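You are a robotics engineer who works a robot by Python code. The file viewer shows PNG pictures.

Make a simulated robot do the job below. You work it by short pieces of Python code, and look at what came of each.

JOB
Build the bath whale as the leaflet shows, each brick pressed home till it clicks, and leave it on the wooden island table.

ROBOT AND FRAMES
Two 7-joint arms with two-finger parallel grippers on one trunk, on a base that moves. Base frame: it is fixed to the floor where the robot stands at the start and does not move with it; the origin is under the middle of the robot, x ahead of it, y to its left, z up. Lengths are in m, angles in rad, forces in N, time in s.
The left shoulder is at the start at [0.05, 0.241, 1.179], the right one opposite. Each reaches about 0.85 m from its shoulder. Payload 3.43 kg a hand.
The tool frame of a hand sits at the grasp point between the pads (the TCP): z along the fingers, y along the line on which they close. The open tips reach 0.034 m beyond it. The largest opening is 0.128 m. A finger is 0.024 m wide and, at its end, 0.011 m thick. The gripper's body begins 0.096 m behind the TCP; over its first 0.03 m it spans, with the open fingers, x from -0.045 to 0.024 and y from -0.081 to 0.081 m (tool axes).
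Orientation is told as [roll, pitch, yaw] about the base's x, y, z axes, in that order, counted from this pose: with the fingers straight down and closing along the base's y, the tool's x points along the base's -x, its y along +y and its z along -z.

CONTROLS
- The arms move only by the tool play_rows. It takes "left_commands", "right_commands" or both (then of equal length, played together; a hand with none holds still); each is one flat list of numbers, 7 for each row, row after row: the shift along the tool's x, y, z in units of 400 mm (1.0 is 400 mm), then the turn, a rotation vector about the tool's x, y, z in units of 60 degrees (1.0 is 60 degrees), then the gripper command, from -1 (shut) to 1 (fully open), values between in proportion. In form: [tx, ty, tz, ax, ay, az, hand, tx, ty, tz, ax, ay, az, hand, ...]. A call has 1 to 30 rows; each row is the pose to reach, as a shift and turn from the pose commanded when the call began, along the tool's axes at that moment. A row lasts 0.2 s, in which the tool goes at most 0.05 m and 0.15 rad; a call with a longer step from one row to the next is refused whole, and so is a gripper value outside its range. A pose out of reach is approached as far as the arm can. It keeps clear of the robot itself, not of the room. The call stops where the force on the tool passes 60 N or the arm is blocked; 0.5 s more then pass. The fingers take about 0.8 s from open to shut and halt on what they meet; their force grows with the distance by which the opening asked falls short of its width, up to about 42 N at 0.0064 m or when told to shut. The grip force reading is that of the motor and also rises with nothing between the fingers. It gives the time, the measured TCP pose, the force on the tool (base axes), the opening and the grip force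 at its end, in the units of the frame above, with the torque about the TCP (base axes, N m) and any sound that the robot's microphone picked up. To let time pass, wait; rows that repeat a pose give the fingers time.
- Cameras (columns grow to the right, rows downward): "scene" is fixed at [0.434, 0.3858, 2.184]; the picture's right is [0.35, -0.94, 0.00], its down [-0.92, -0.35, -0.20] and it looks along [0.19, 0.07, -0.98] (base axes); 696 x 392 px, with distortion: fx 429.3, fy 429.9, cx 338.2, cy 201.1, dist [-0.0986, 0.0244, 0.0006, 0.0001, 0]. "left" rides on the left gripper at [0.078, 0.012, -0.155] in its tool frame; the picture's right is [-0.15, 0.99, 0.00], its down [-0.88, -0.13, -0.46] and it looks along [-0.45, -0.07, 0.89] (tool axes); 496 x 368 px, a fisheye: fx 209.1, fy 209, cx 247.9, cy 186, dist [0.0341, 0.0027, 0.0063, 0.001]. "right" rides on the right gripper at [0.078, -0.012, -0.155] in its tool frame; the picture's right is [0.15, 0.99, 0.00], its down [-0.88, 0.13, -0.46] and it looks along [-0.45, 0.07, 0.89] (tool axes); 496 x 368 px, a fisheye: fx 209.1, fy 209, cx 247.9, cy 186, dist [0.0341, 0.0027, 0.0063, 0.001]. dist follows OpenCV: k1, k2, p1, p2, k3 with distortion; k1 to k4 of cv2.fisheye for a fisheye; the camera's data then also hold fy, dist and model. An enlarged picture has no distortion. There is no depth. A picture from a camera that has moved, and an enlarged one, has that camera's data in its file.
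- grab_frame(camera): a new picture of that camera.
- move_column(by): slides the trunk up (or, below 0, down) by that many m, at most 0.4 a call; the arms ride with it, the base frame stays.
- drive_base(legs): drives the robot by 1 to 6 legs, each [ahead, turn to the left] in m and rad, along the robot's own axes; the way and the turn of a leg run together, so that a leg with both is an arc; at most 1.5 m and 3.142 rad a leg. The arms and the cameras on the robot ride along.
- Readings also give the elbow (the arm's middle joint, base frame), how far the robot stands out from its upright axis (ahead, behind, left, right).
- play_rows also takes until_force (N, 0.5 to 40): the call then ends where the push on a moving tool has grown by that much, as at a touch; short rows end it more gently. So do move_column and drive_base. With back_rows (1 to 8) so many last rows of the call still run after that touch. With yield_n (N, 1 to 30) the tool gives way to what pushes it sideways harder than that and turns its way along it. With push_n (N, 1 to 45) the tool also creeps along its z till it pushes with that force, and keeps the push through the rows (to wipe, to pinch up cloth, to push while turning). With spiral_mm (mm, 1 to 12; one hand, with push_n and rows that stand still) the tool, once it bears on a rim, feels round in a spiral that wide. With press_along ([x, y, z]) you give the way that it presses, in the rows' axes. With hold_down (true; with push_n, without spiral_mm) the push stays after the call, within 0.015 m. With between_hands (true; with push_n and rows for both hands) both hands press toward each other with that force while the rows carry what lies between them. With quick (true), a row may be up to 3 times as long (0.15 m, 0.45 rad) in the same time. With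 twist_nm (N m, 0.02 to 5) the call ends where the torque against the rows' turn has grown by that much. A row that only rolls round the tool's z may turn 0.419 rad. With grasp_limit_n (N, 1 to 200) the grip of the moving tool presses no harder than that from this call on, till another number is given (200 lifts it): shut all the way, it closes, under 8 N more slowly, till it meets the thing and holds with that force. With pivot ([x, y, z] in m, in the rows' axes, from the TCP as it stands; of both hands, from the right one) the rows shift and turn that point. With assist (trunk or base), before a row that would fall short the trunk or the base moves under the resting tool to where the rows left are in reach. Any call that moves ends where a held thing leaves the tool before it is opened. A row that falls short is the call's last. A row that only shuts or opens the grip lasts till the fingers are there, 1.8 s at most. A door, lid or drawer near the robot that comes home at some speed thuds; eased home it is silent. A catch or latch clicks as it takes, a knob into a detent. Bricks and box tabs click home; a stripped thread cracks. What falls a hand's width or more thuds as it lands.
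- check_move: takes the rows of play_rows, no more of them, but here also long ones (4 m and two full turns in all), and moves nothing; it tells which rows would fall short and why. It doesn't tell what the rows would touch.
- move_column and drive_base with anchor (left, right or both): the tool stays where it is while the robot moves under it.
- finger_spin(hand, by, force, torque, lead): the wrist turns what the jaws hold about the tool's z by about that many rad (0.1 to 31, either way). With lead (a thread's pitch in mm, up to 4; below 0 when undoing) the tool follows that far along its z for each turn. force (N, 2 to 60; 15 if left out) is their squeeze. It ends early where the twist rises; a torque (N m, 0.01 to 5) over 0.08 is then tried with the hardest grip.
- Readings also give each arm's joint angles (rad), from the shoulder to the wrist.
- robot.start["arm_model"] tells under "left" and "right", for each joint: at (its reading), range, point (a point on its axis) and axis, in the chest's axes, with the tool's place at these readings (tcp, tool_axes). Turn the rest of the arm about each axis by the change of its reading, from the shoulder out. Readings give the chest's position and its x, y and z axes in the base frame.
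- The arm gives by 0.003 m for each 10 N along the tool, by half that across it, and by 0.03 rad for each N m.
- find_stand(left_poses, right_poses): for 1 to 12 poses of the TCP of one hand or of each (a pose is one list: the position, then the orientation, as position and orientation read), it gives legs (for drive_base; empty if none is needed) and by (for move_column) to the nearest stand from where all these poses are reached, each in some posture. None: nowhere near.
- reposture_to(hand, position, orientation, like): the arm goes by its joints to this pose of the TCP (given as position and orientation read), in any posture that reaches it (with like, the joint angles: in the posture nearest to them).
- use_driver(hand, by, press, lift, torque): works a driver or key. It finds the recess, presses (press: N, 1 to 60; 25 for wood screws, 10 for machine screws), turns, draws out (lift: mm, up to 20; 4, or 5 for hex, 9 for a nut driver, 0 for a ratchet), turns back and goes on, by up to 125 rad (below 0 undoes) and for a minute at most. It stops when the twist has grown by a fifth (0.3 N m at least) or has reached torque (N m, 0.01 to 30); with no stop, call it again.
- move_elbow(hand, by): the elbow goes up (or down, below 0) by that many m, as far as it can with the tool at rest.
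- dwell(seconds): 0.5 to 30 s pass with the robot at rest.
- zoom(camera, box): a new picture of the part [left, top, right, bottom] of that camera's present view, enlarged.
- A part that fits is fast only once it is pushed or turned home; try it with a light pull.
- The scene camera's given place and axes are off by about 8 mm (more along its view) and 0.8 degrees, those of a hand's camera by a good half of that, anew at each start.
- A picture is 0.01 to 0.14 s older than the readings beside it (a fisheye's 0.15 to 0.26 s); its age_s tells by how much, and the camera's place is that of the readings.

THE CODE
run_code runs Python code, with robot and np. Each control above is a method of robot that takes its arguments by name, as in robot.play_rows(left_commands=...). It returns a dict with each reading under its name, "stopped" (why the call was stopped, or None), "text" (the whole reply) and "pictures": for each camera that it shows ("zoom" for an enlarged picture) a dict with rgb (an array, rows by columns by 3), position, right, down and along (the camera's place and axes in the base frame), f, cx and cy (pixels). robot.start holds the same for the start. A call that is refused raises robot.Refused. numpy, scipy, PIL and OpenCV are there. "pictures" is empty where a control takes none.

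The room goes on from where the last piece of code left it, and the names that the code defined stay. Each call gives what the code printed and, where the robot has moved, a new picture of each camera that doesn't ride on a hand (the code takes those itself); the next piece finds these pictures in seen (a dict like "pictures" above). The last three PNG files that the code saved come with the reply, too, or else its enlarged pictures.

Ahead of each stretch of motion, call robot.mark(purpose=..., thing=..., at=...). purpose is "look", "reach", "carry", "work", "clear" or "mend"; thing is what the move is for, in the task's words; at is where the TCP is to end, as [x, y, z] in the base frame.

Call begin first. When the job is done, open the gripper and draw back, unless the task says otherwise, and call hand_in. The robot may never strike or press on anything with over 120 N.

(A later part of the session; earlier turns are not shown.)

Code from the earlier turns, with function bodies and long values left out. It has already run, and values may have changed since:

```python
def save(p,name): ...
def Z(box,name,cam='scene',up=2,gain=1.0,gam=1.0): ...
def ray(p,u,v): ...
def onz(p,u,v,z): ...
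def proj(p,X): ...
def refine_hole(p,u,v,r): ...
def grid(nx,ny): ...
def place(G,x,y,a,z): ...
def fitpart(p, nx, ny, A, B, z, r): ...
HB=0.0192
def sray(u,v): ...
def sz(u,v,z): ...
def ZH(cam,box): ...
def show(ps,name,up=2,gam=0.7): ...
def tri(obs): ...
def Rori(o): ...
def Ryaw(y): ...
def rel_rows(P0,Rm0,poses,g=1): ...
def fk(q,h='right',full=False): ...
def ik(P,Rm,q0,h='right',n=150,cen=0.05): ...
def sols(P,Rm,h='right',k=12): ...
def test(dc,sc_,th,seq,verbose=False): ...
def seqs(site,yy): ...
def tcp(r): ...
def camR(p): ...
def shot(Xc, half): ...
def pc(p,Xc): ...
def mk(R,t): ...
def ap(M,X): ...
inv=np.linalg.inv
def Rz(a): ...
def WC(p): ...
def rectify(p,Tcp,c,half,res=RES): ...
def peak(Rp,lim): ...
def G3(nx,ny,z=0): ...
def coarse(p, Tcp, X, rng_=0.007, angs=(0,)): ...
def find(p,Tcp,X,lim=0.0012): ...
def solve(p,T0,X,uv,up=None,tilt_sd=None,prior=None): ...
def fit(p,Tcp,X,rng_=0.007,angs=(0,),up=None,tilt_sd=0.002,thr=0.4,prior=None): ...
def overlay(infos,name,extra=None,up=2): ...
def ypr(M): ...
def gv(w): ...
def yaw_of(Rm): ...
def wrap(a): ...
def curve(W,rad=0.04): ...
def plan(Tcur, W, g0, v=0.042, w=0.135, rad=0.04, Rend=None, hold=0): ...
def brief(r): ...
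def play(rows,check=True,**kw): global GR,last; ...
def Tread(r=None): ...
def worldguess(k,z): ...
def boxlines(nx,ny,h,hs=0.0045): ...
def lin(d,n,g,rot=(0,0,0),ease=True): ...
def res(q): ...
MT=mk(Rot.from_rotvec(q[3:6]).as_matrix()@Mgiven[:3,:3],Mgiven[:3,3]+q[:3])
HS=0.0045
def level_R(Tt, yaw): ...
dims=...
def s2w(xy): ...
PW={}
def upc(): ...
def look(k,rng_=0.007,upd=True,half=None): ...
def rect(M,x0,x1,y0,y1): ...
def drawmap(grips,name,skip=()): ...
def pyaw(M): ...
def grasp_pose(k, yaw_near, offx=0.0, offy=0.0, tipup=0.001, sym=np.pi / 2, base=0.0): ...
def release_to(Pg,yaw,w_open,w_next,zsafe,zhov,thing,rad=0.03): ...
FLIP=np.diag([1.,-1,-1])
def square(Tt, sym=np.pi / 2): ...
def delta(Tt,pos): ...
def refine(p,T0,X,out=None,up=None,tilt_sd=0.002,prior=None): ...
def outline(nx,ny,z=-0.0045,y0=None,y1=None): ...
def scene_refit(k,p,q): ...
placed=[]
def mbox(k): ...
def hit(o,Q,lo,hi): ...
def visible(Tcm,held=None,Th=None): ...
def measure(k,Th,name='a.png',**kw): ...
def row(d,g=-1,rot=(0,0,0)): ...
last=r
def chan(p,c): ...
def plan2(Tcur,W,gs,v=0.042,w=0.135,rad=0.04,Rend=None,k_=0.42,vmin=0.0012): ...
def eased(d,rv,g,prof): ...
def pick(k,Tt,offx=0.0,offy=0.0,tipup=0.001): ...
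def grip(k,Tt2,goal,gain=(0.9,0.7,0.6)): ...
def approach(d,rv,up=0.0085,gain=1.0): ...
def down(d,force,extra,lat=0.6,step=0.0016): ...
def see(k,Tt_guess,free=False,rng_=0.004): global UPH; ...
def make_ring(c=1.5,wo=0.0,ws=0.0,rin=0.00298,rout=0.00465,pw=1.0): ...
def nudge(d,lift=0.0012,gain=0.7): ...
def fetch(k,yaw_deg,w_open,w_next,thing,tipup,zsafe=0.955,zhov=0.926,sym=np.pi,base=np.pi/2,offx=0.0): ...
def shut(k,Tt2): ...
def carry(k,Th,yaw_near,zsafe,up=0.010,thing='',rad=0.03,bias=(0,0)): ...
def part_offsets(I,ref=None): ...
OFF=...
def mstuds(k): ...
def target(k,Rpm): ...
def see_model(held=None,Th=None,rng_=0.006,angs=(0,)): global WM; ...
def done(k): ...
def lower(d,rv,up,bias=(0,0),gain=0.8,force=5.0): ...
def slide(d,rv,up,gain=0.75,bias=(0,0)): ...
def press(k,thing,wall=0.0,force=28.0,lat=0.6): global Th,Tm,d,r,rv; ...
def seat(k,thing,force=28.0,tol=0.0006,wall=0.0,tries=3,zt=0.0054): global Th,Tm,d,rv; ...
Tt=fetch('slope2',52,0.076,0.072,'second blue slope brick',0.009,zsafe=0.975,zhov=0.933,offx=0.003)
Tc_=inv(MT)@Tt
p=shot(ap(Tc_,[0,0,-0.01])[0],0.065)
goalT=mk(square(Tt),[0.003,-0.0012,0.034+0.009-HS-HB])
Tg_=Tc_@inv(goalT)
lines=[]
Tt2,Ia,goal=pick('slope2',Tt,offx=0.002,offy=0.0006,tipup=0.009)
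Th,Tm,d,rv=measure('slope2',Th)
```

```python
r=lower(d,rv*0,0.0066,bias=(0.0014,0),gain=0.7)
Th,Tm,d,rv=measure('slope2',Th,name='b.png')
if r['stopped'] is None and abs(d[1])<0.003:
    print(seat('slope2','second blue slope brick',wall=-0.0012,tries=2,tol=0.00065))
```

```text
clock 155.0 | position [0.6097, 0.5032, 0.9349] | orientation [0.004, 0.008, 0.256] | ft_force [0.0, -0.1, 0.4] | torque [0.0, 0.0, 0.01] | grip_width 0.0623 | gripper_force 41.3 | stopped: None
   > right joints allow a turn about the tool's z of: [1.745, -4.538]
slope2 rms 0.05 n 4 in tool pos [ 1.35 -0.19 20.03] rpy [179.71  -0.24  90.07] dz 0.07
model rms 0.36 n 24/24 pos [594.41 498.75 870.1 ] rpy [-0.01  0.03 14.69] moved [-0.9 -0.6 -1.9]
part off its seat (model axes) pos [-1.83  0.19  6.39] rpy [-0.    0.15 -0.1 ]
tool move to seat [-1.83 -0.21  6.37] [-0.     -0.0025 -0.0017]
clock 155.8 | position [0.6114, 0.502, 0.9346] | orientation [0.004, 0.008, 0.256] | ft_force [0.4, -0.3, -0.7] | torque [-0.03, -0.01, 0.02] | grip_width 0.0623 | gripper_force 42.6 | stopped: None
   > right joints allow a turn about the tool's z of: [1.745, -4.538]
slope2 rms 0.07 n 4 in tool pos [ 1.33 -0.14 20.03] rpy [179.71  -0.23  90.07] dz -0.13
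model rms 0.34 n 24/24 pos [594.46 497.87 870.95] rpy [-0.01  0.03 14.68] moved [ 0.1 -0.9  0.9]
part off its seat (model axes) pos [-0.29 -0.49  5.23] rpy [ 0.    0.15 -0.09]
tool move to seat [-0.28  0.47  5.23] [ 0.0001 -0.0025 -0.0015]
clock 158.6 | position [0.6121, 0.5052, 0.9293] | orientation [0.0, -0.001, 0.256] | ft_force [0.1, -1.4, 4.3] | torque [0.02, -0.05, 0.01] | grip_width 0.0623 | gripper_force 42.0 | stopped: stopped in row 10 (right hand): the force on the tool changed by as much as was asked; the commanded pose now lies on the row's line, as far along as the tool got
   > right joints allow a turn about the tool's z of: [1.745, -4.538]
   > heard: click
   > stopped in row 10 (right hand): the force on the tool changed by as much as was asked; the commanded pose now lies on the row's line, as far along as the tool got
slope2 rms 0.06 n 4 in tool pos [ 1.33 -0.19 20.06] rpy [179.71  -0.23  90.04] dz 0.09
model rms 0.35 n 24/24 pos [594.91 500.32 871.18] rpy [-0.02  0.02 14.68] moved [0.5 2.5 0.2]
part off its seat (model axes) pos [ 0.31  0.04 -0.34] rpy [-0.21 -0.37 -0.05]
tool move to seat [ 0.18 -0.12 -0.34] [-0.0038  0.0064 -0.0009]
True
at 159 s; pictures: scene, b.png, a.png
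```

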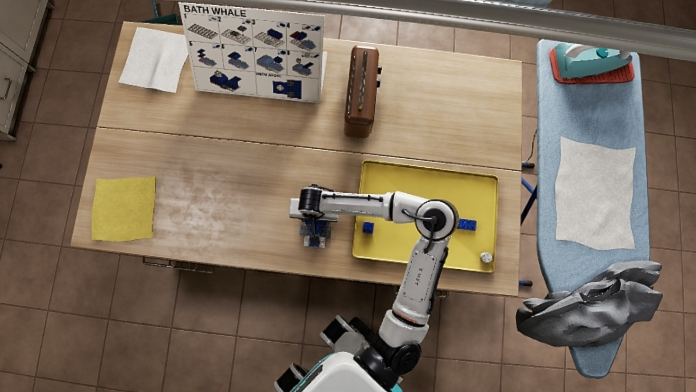

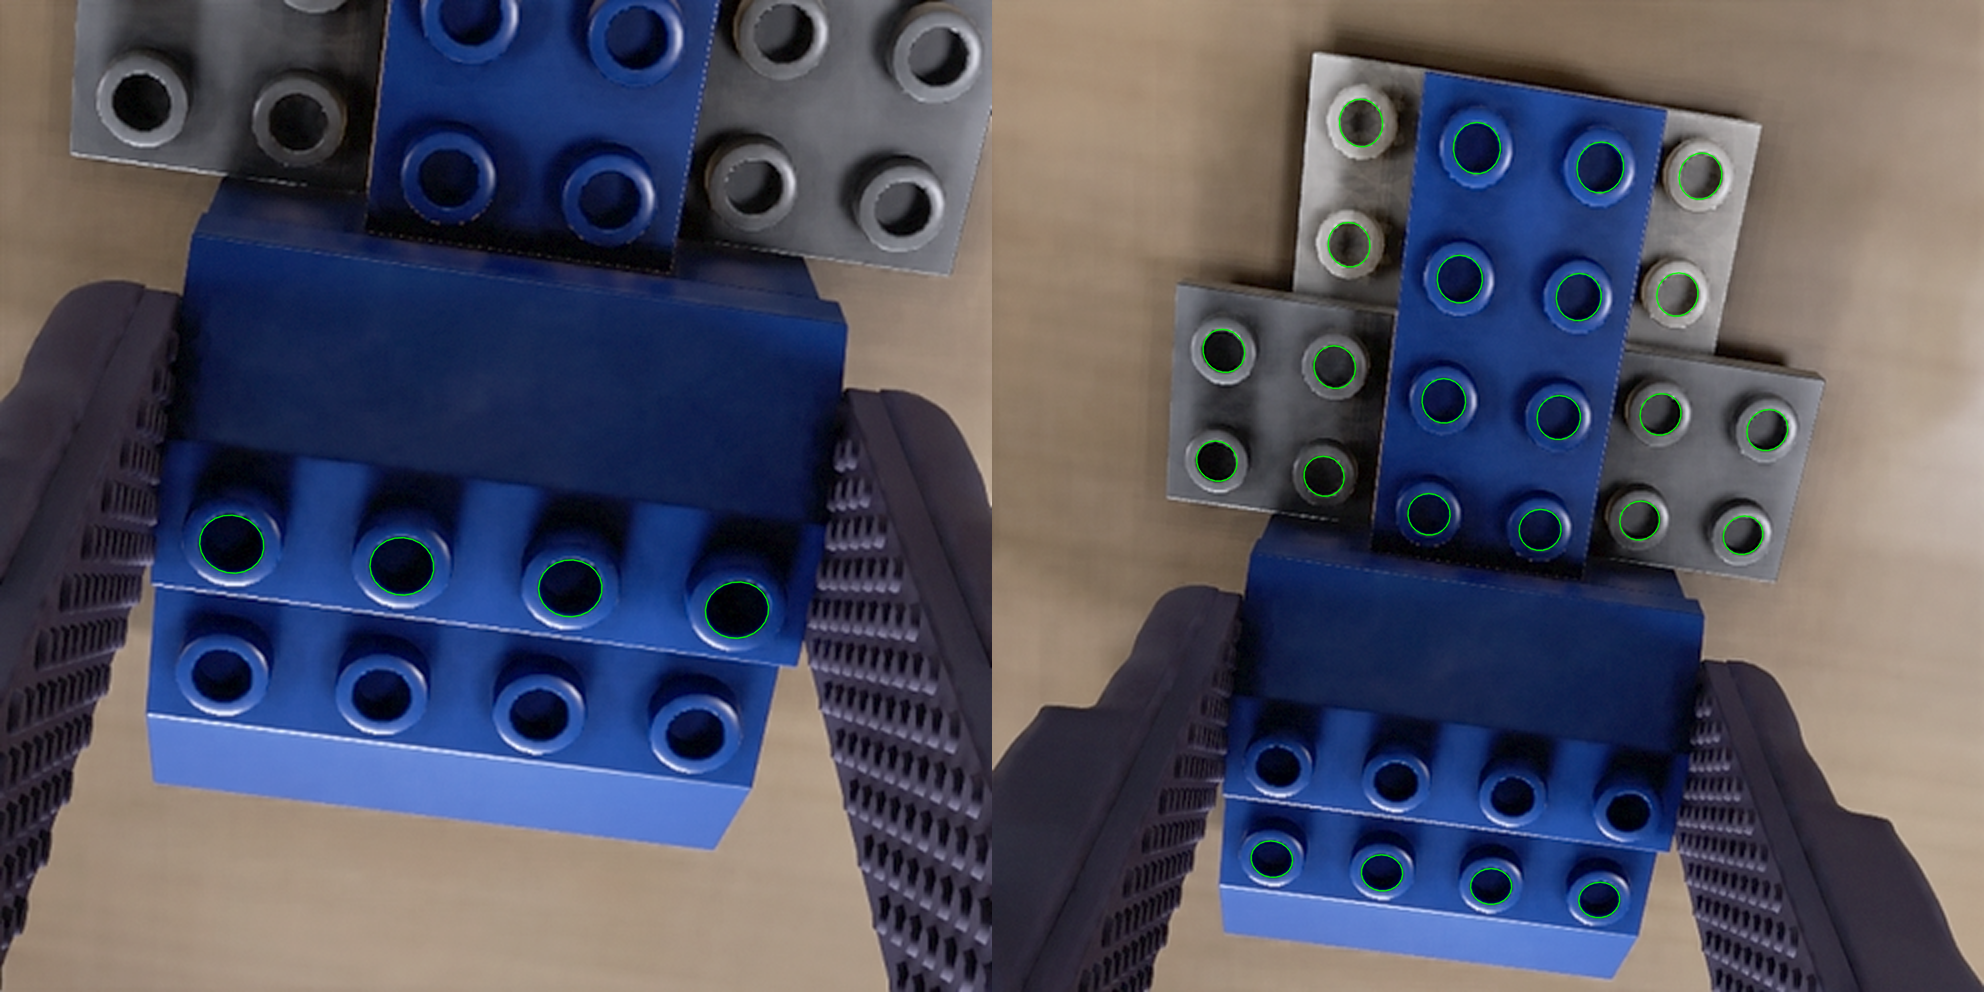

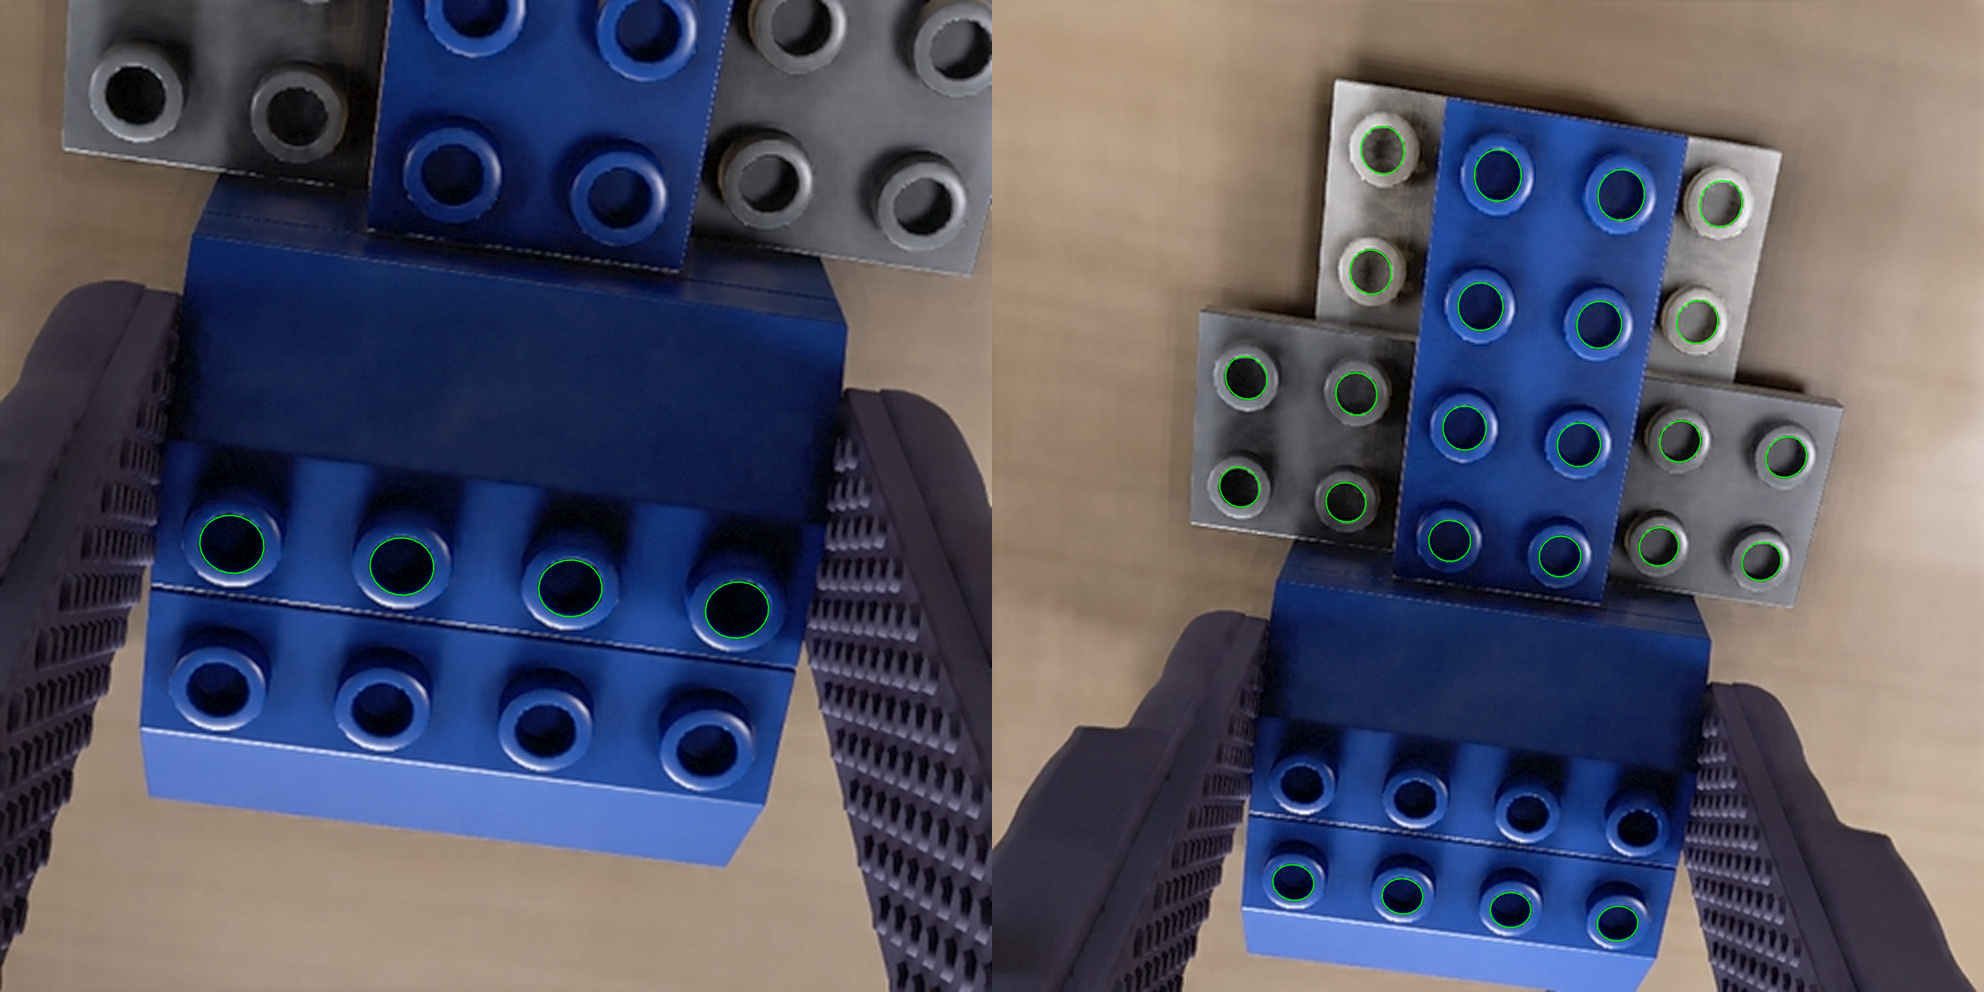

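```python
done('slope2'); OFF['slope2'][0]=0.0003
def release_to(Pg,yaw,w_open,w_next,zsafe,zhov,thing,rad=0.03):
    Tc=Tread(); P=Tc[:3,3]; y0=yaw_of(Tc[:3,:3]); yaw=y0+wrap(yaw-y0)
    robot.mark(purpose='reach',thing=thing,at=[float(x) for x in Pg])
    M=P[:2]+(Pg[:2]-P[:2])*0.3
    rows=[0,0,0,0,0,0,gv(w_open)]+plan2(Tc,[[P[0],P[1],zsafe,y0],[M[0],M[1],zsafe,y0+(yaw-y0)*0.3],[Pg[0],Pg[1],zsafe-0.015,yaw],[Pg[0],Pg[1],zhov,yaw]],[gv(w_open),gv(w_open),gv(w_next),gv(w_next)],rad=rad)
    print(len(rows)//7,'rows'); return play(rows)
Tt=fetch('b22',12,0.076,0.042,'blue 2x2 brick',0.008,zsafe=0.978,zhov=0.932,sym=np.pi/2)
def footprint(k,Tt,offx,offy,tipup,name='a.png'):
    Tc_=inv(MT)@Tt; p=shot(ap(Tc_,[0,0,-0.01])[0],0.055); w=last['right_grip_width']/2
    Tg_=Tc_@inv(mk(square(Tt),[offx,offy,0.034+tipup-HS-dims[k][2]])); lines=[]
    for sg in(1,-1):
        for z in(0.034,0.028):
            lines.append(np.array([[-.012,sg*w,z],[.012,sg*w,z],[.012,sg*(w+.011),z],[-.012,sg*(w+.011),z],[-.012,sg*w,z]]))
    overlay([dict(p=p,T=Tg_,X=np.zeros((0,3)),ok=[],lines=lines)],name)
footprint('b22',Tt,0,0.001,0.008)
```

```text
offset slope2 [0.5333 0.1676 0.    ]
[0.6464 0.3469 0.9052] 10.386586865210338
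12 rows
clock 161.7 | position [0.6465, 0.3454, 0.9295] | orientation [0.002, 0.006, 0.179] | ft_force [0.9, 0.8, 0.7] | torque [0.0, 0.01, -0.01] | grip_width 0.0422 | gripper_force 0.1 | stopped: None
   > right joints allow a turn about the tool's z of: [1.571, -4.363]
[-0.572, 1.232, 0.717, 2.159, 1.403, -1.822, 1.342] [0.6132, 0.0572, 1.0946]
b22 rms 0.05 n 4 world pos [645.75 346.69 886.77] rpy [ -0.    -0.01 -79.66] moved [-0.7 -0.2 -0.2]
b22 rms 0.07 n 4 in tool pos [ 0.18  1.19 43.09] rpy [-179.65    0.12  -90.04] dz -0.15
at 162 s; pictures: scene, b.png, a.png
```

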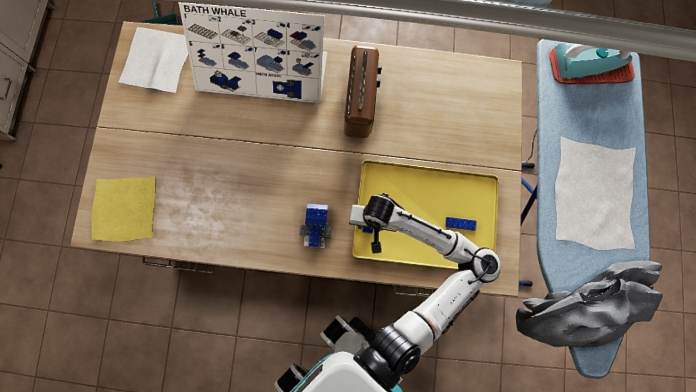

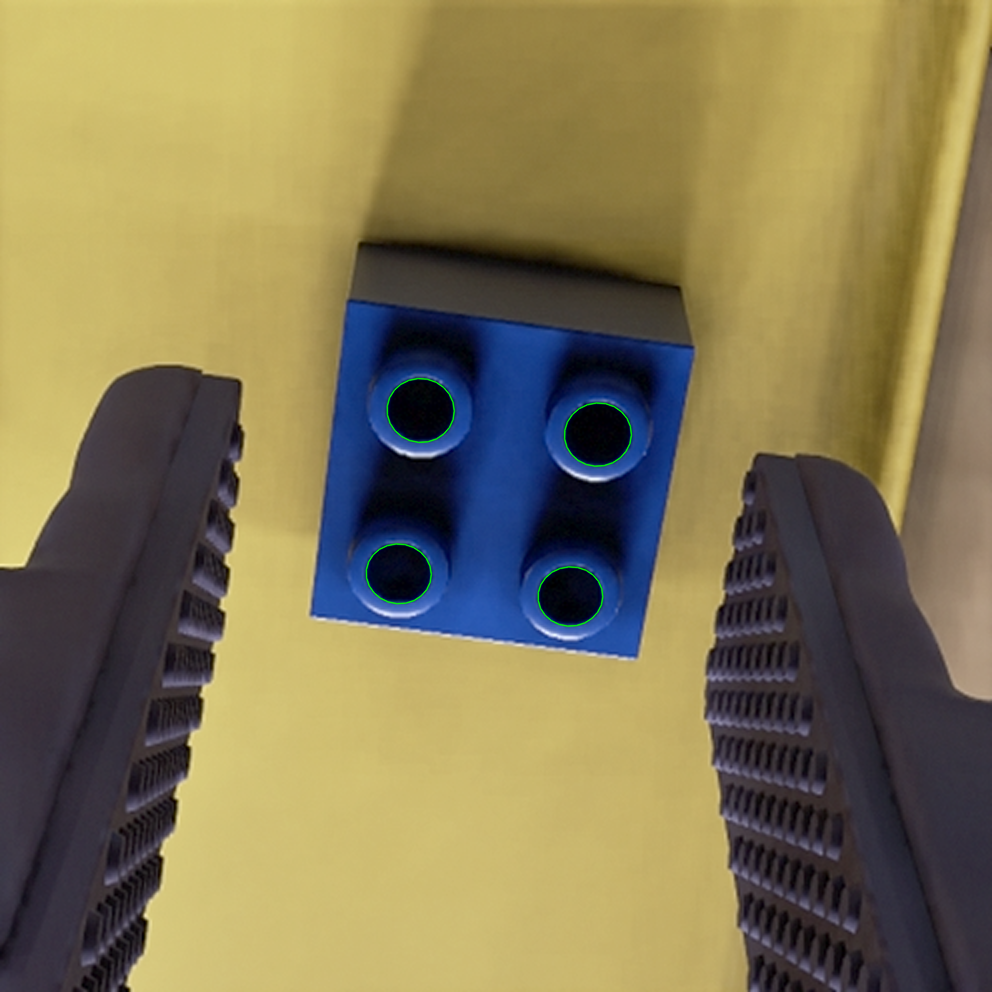

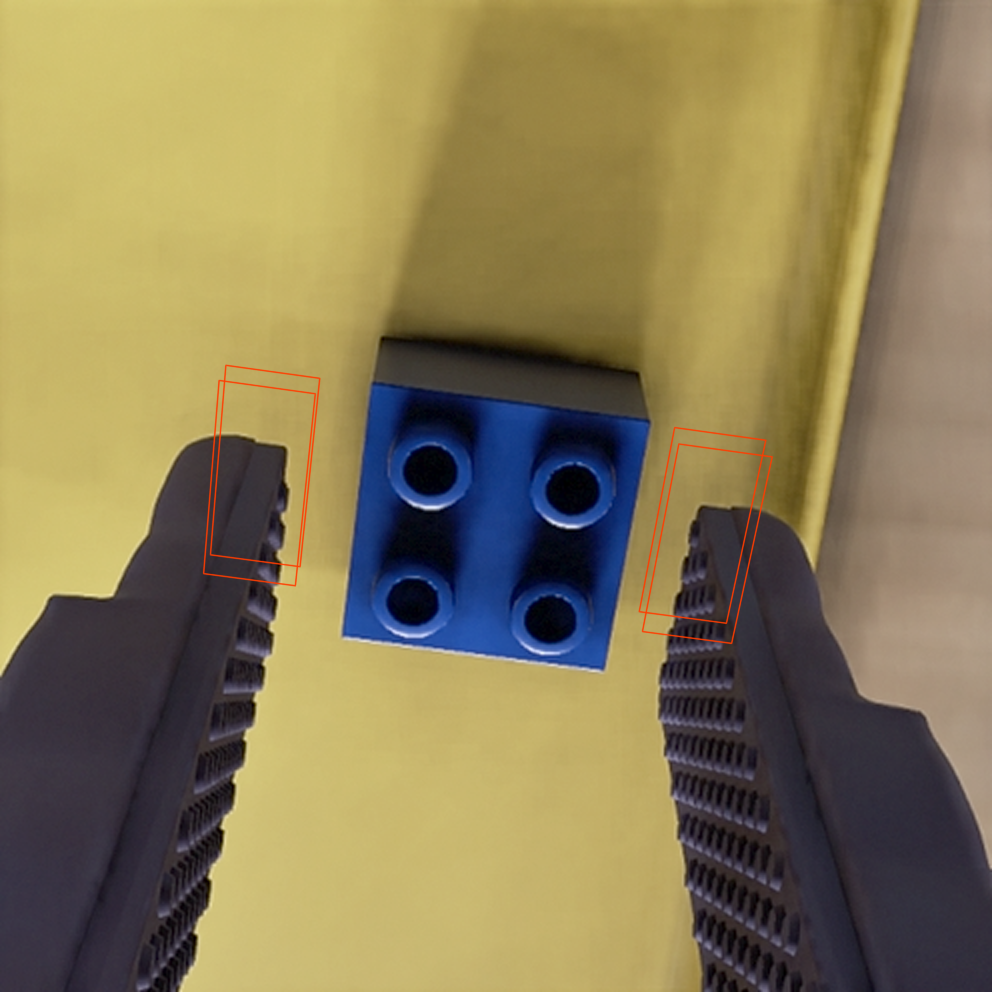

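```python
Tt2,Ia,goal=pick('b22',Tt,offy=0.0003,tipup=0.008)
assert abs(Tt2[1,3])<0.004 and abs(last['right_ft_force'][2])<2.5
Th,Ia=shut('b22',Tt2)
assert abs(last['right_grip_width']-0.031)<0.002
r=carry('b22',Th,np.radians(15),0.968,up=0.012,thing='blue 2x2 brick')
Th,Tm,d,rv=measure('b22',Th,name='b.png')
assert np.abs(d[:2]).max()<0.007
r=approach(d,rv*0.5,up=0.0068,gain=0.8)
Th,Tm,d,rv=measure('b22',Th)
```

```text
move [ 0.3  0.9 24.5] [ 0.0021 -0.0061 -0.0007]
clock 163.1 | position [0.6446, 0.347, 0.9052] | orientation [0.002, 0.006, 0.179] | ft_force [-1.1, 1.3, -0.2] | torque [-0.01, -0.01, -0.01] | grip_width 0.0422 | gripper_force 0.1 | stopped: None
   > right joints allow a turn about the tool's z of: [1.745, -4.363]
b22 rms 0.10 n 4 in tool pos [ 0.41  1.35 19.09] rpy [-179.65    0.13  -90.06] dz 0.13
clock 164.3 | position [0.6444, 0.3473, 0.9062] | orientation [0.002, 0.006, 0.179] | ft_force [-0.4, -0.4, 0.2] | torque [-0.03, -0.02, 0.0] | grip_width 0.0308 | gripper_force 42.2 | stopped: None
   > right joints allow a turn about the tool's z of: [1.745, -4.363]
b22 rms 0.12 n 4 in tool pos [-0.56 -0.08 17.8 ] rpy [-179.54    0.18  -89.31] dz 0.24
11 rows [10.2559 15.3627]
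clock 166.9 | position [0.5487, 0.4872, 0.9383] | orientation [0.004, 0.01, 0.267] | ft_force [-0.9, -0.2, -0.2] | torque [0.02, 0.03, -0.01] | grip_width 0.0307 | gripper_force 42.0 | stopped: None
   > right joints allow a turn about the tool's z of: [1.396, -4.712]
b22 rms 0.10 n 4 in tool pos [-0.74 -0.09 18.07] rpy [-179.55    0.14  -89.31] dz -0.08
model rms 0.31 n 7/7 pos [595.21 499.8  870.07] rpy [ 0.    0.01 14.68] moved [ 0.3 -0.5 -1.1]
part off its seat (model axes) pos [ 0.29 -0.65 11.75] rpy [ 0.08  0.12 -0.08]
tool move to seat [ 0.2   0.64 11.75] [ 0.0015 -0.0021 -0.0014]
clock 168.0 | position [0.5482, 0.4884, 0.9329] | orientation [0.004, 0.008, 0.267] | ft_force [-0.3, 0.1, 0.0] | torque [0.01, 0.0, 0.02] | grip_width 0.0307 | gripper_force 42.1 | stopped: None
   > right joints allow a turn about the tool's z of: [1.396, -4.712]
b22 rms 0.09 n 4 in tool pos [-0.72 -0.09 18.02] rpy [-179.55    0.11  -89.39] dz -0.07
model rms 0.56 n 4/4 pos [594.85 500.22 870.86] rpy [ 0.    0.01 14.72] moved [-0.4  0.4  0.8]
part off its seat (model axes) pos [0.36 0.17 5.6 ] rpy [ 0.11  0.   -0.03]
tool move to seat [ 0.32 -0.16  5.6 ] [ 0.0019 -0.     -0.0005]
at 168 s; pictures: scene, b.png, a.png
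```

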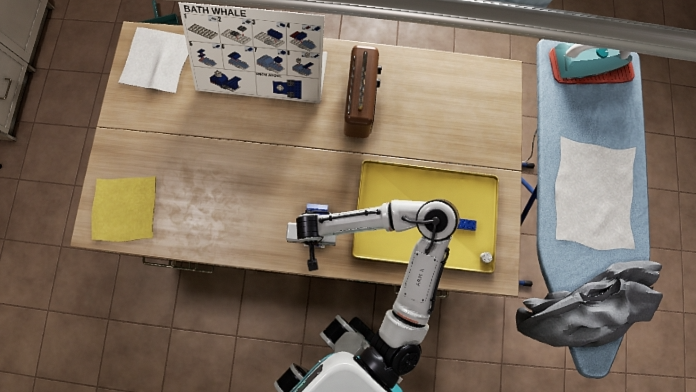

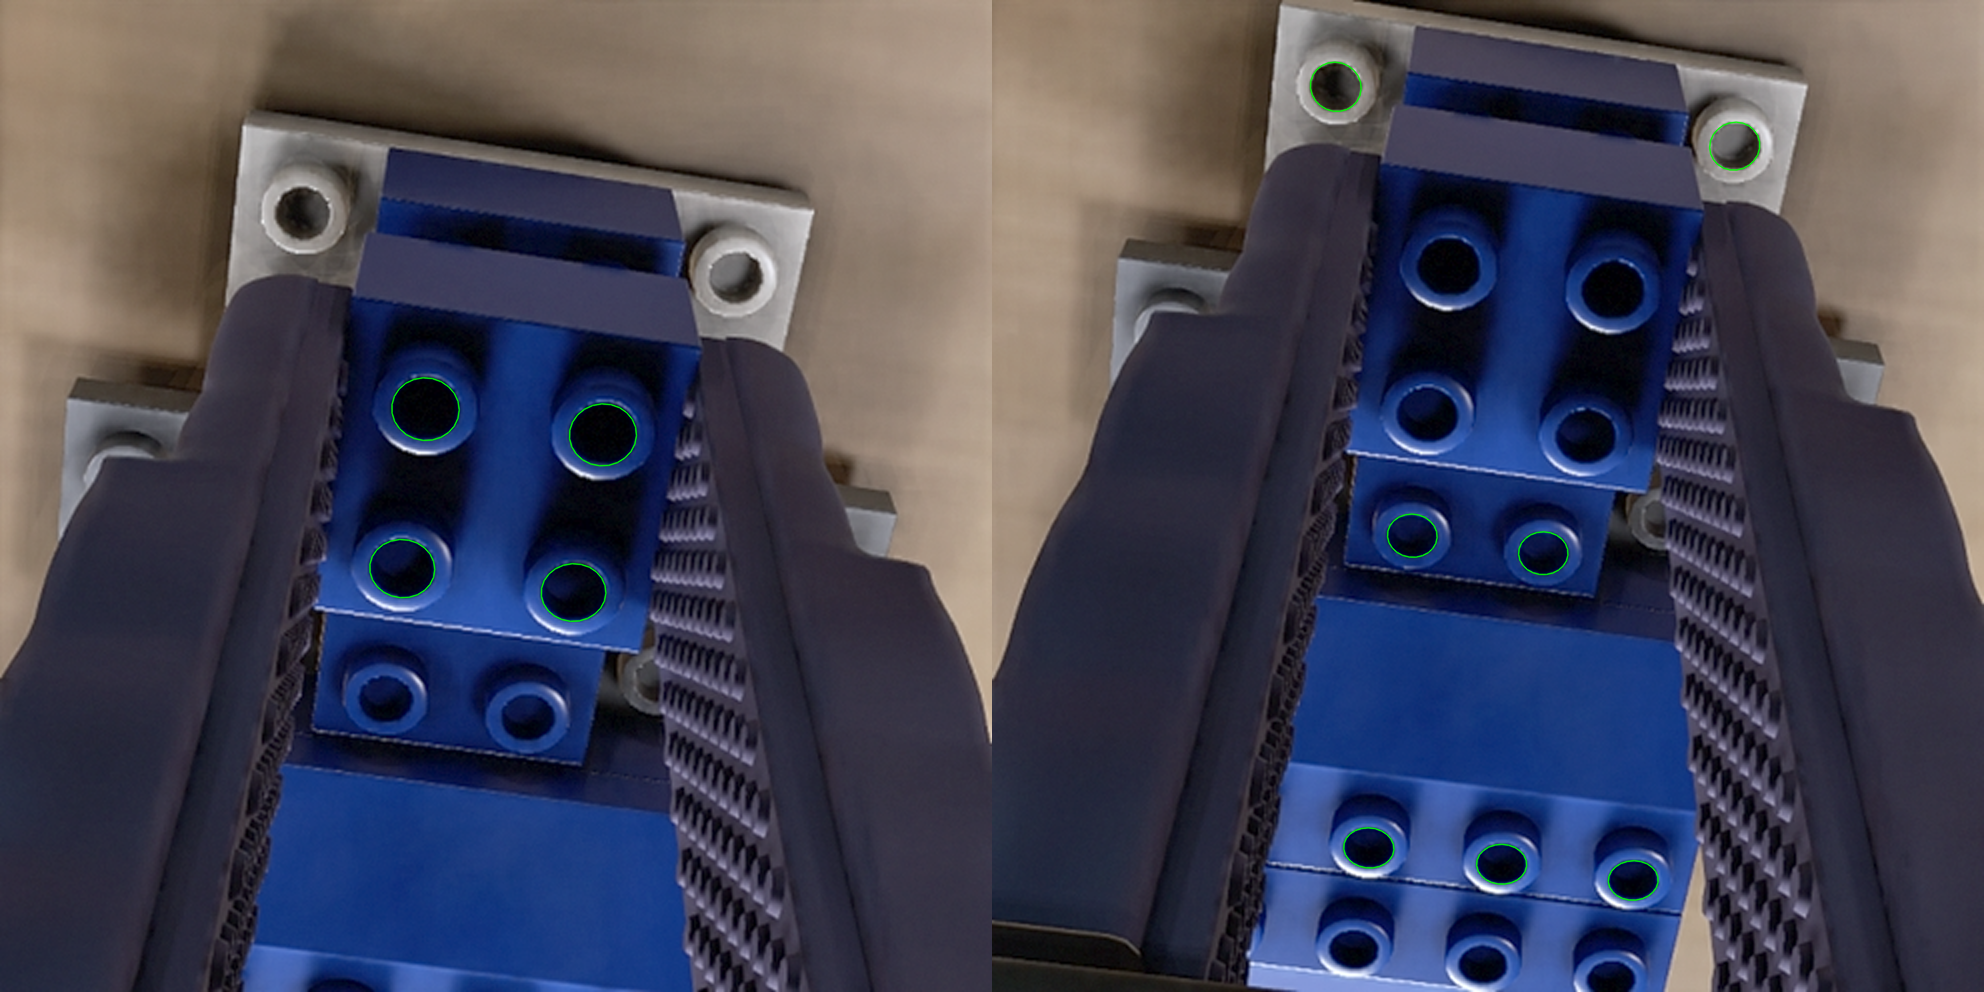

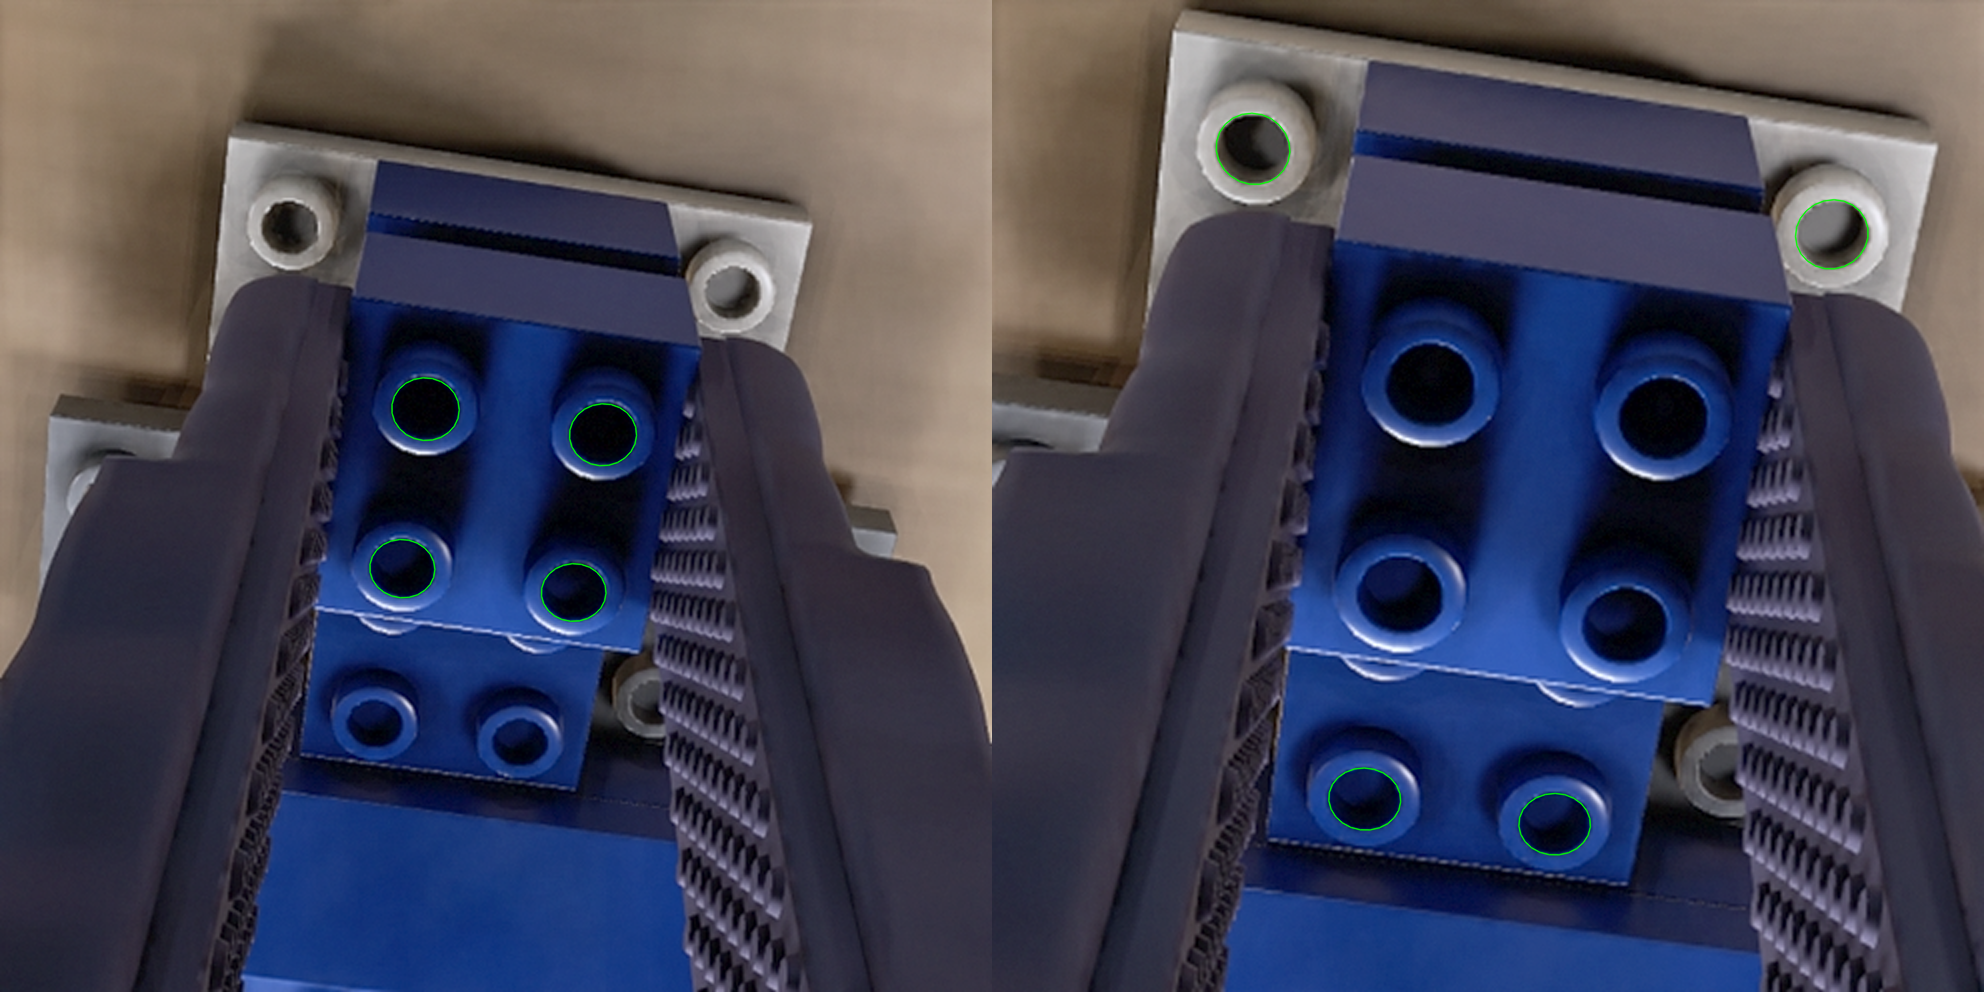

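```python
print(press('b22','blue 2x2 brick',force=22.0,lat=0.3))
```

```text
clock 170.3 | position [0.5483, 0.4886, 0.9275] | orientation [0.002, 0.007, 0.267] | ft_force [0.2, -0.4, 3.5] | torque [-0.05, 0.05, 0.0] | grip_width 0.0307 | gripper_force 41.7 | stopped: stopped in row 9 (right hand): the force on the tool changed by as much as was asked; the commanded pose now lies on the row's line, as far along as the tool got
   > right joints allow a turn about the tool's z of: [1.396, -4.712]
   > heard: click
   > stopped in row 9 (right hand): the force on the tool changed by as much as was asked; the commanded pose now lies on the row's line, as far along as the tool got
b22 rms 0.11 n 4 in tool pos [-0.72 -0.09 18.04] rpy [-179.56    0.12  -89.42] dz -0.06
model rms 0.00 n 2/2 pos [594.89 500.35 871.69] rpy [ 0.    0.   14.64] moved [0.  0.1 0.8]
part off its seat (model axes) pos [ 0.47  0.12 -0.63] rpy [-0.01 -0.04  0.08]
tool move to seat [ 0.46 -0.11 -0.62] [-0.0001  0.0007  0.0013]
True
at 170 s; pictures: scene, a.png
```

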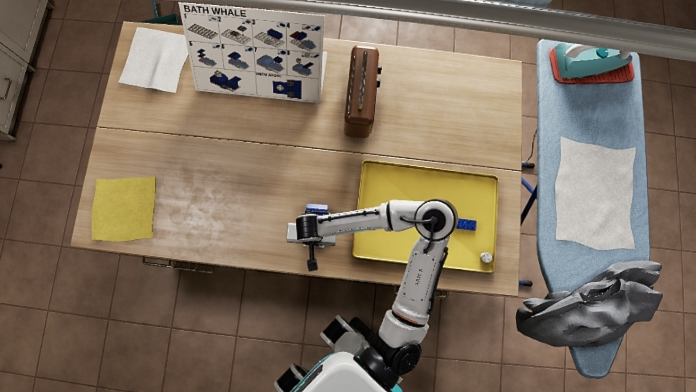

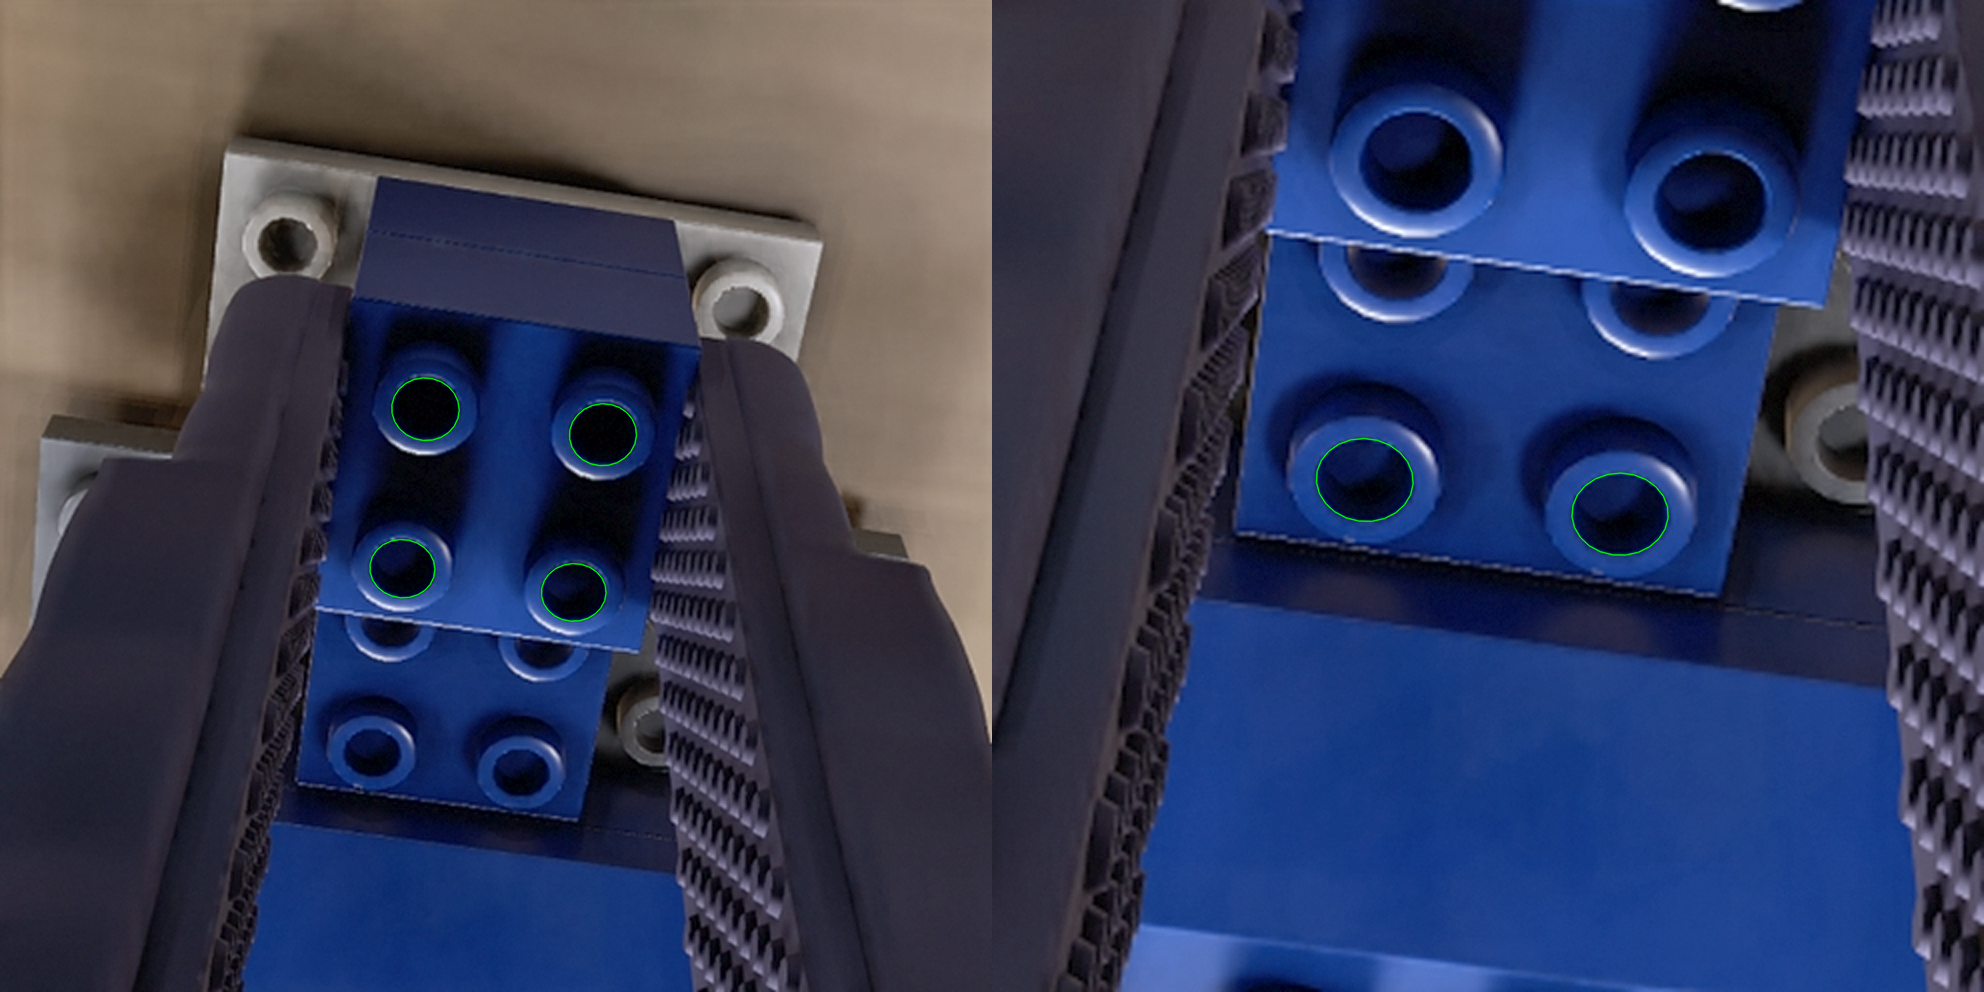

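```python
placed.append('b22'); PW.pop('b22'); OFF['b22']=np.array([0.00025,0.0003,0])
_square=square
def square(Tt,sym=np.pi/2):
    if not KEEP: return _square(Tt,sym)
    a=np.arctan2((FLIP@Tt[:3,:3])[1,0],(FLIP@Tt[:3,:3])[0,0]); return FLIP@Rz(a)
KEEP=True
Pg=PW['round'][:3,3].copy(); Pg[2]=0.8635+0.008+0.034
release_to(Pg,np.radians(107),0.046,0.046,0.978,0.932,'white round brick'); print(last['right_joint angles'],last['right_elbow'])
Tg,Ig=look('round'); Tt,Ig=see('round',MT@Tg)
overlay([Ig],'b.png'); footprint('round',Tt,0,0,0.008)
```

```text
21 rows
clock 175.2 | position [0.6806, -0.0242, 0.9333] | orientation [0.004, 0.001, 1.871] | ft_force [-0.4, 0.3, -1.1] | torque [-0.01, -0.01, -0.02] | grip_width 0.0461 | gripper_force 0.1 | stopped: None
   > right joints allow a turn about the tool's z of: [4.538, -1.396]
[-1.115, 0.475, 1.66, 1.84, 1.239, -1.957, -1.623] [0.4043, -0.075, 1.0611]
round rms 0.07 n 4 world pos [680.21 -24.44 887.23] rpy [ -0.    -0.01 -52.58] moved [ 0.   0.4 -1.1]
round rms 0.09 n 4 in tool pos [ 0.15  0.28 45.79] rpy [-179.77    0.03  -20.24] dz -0.04
at 175 s; pictures: scene, b.png, a.png
```

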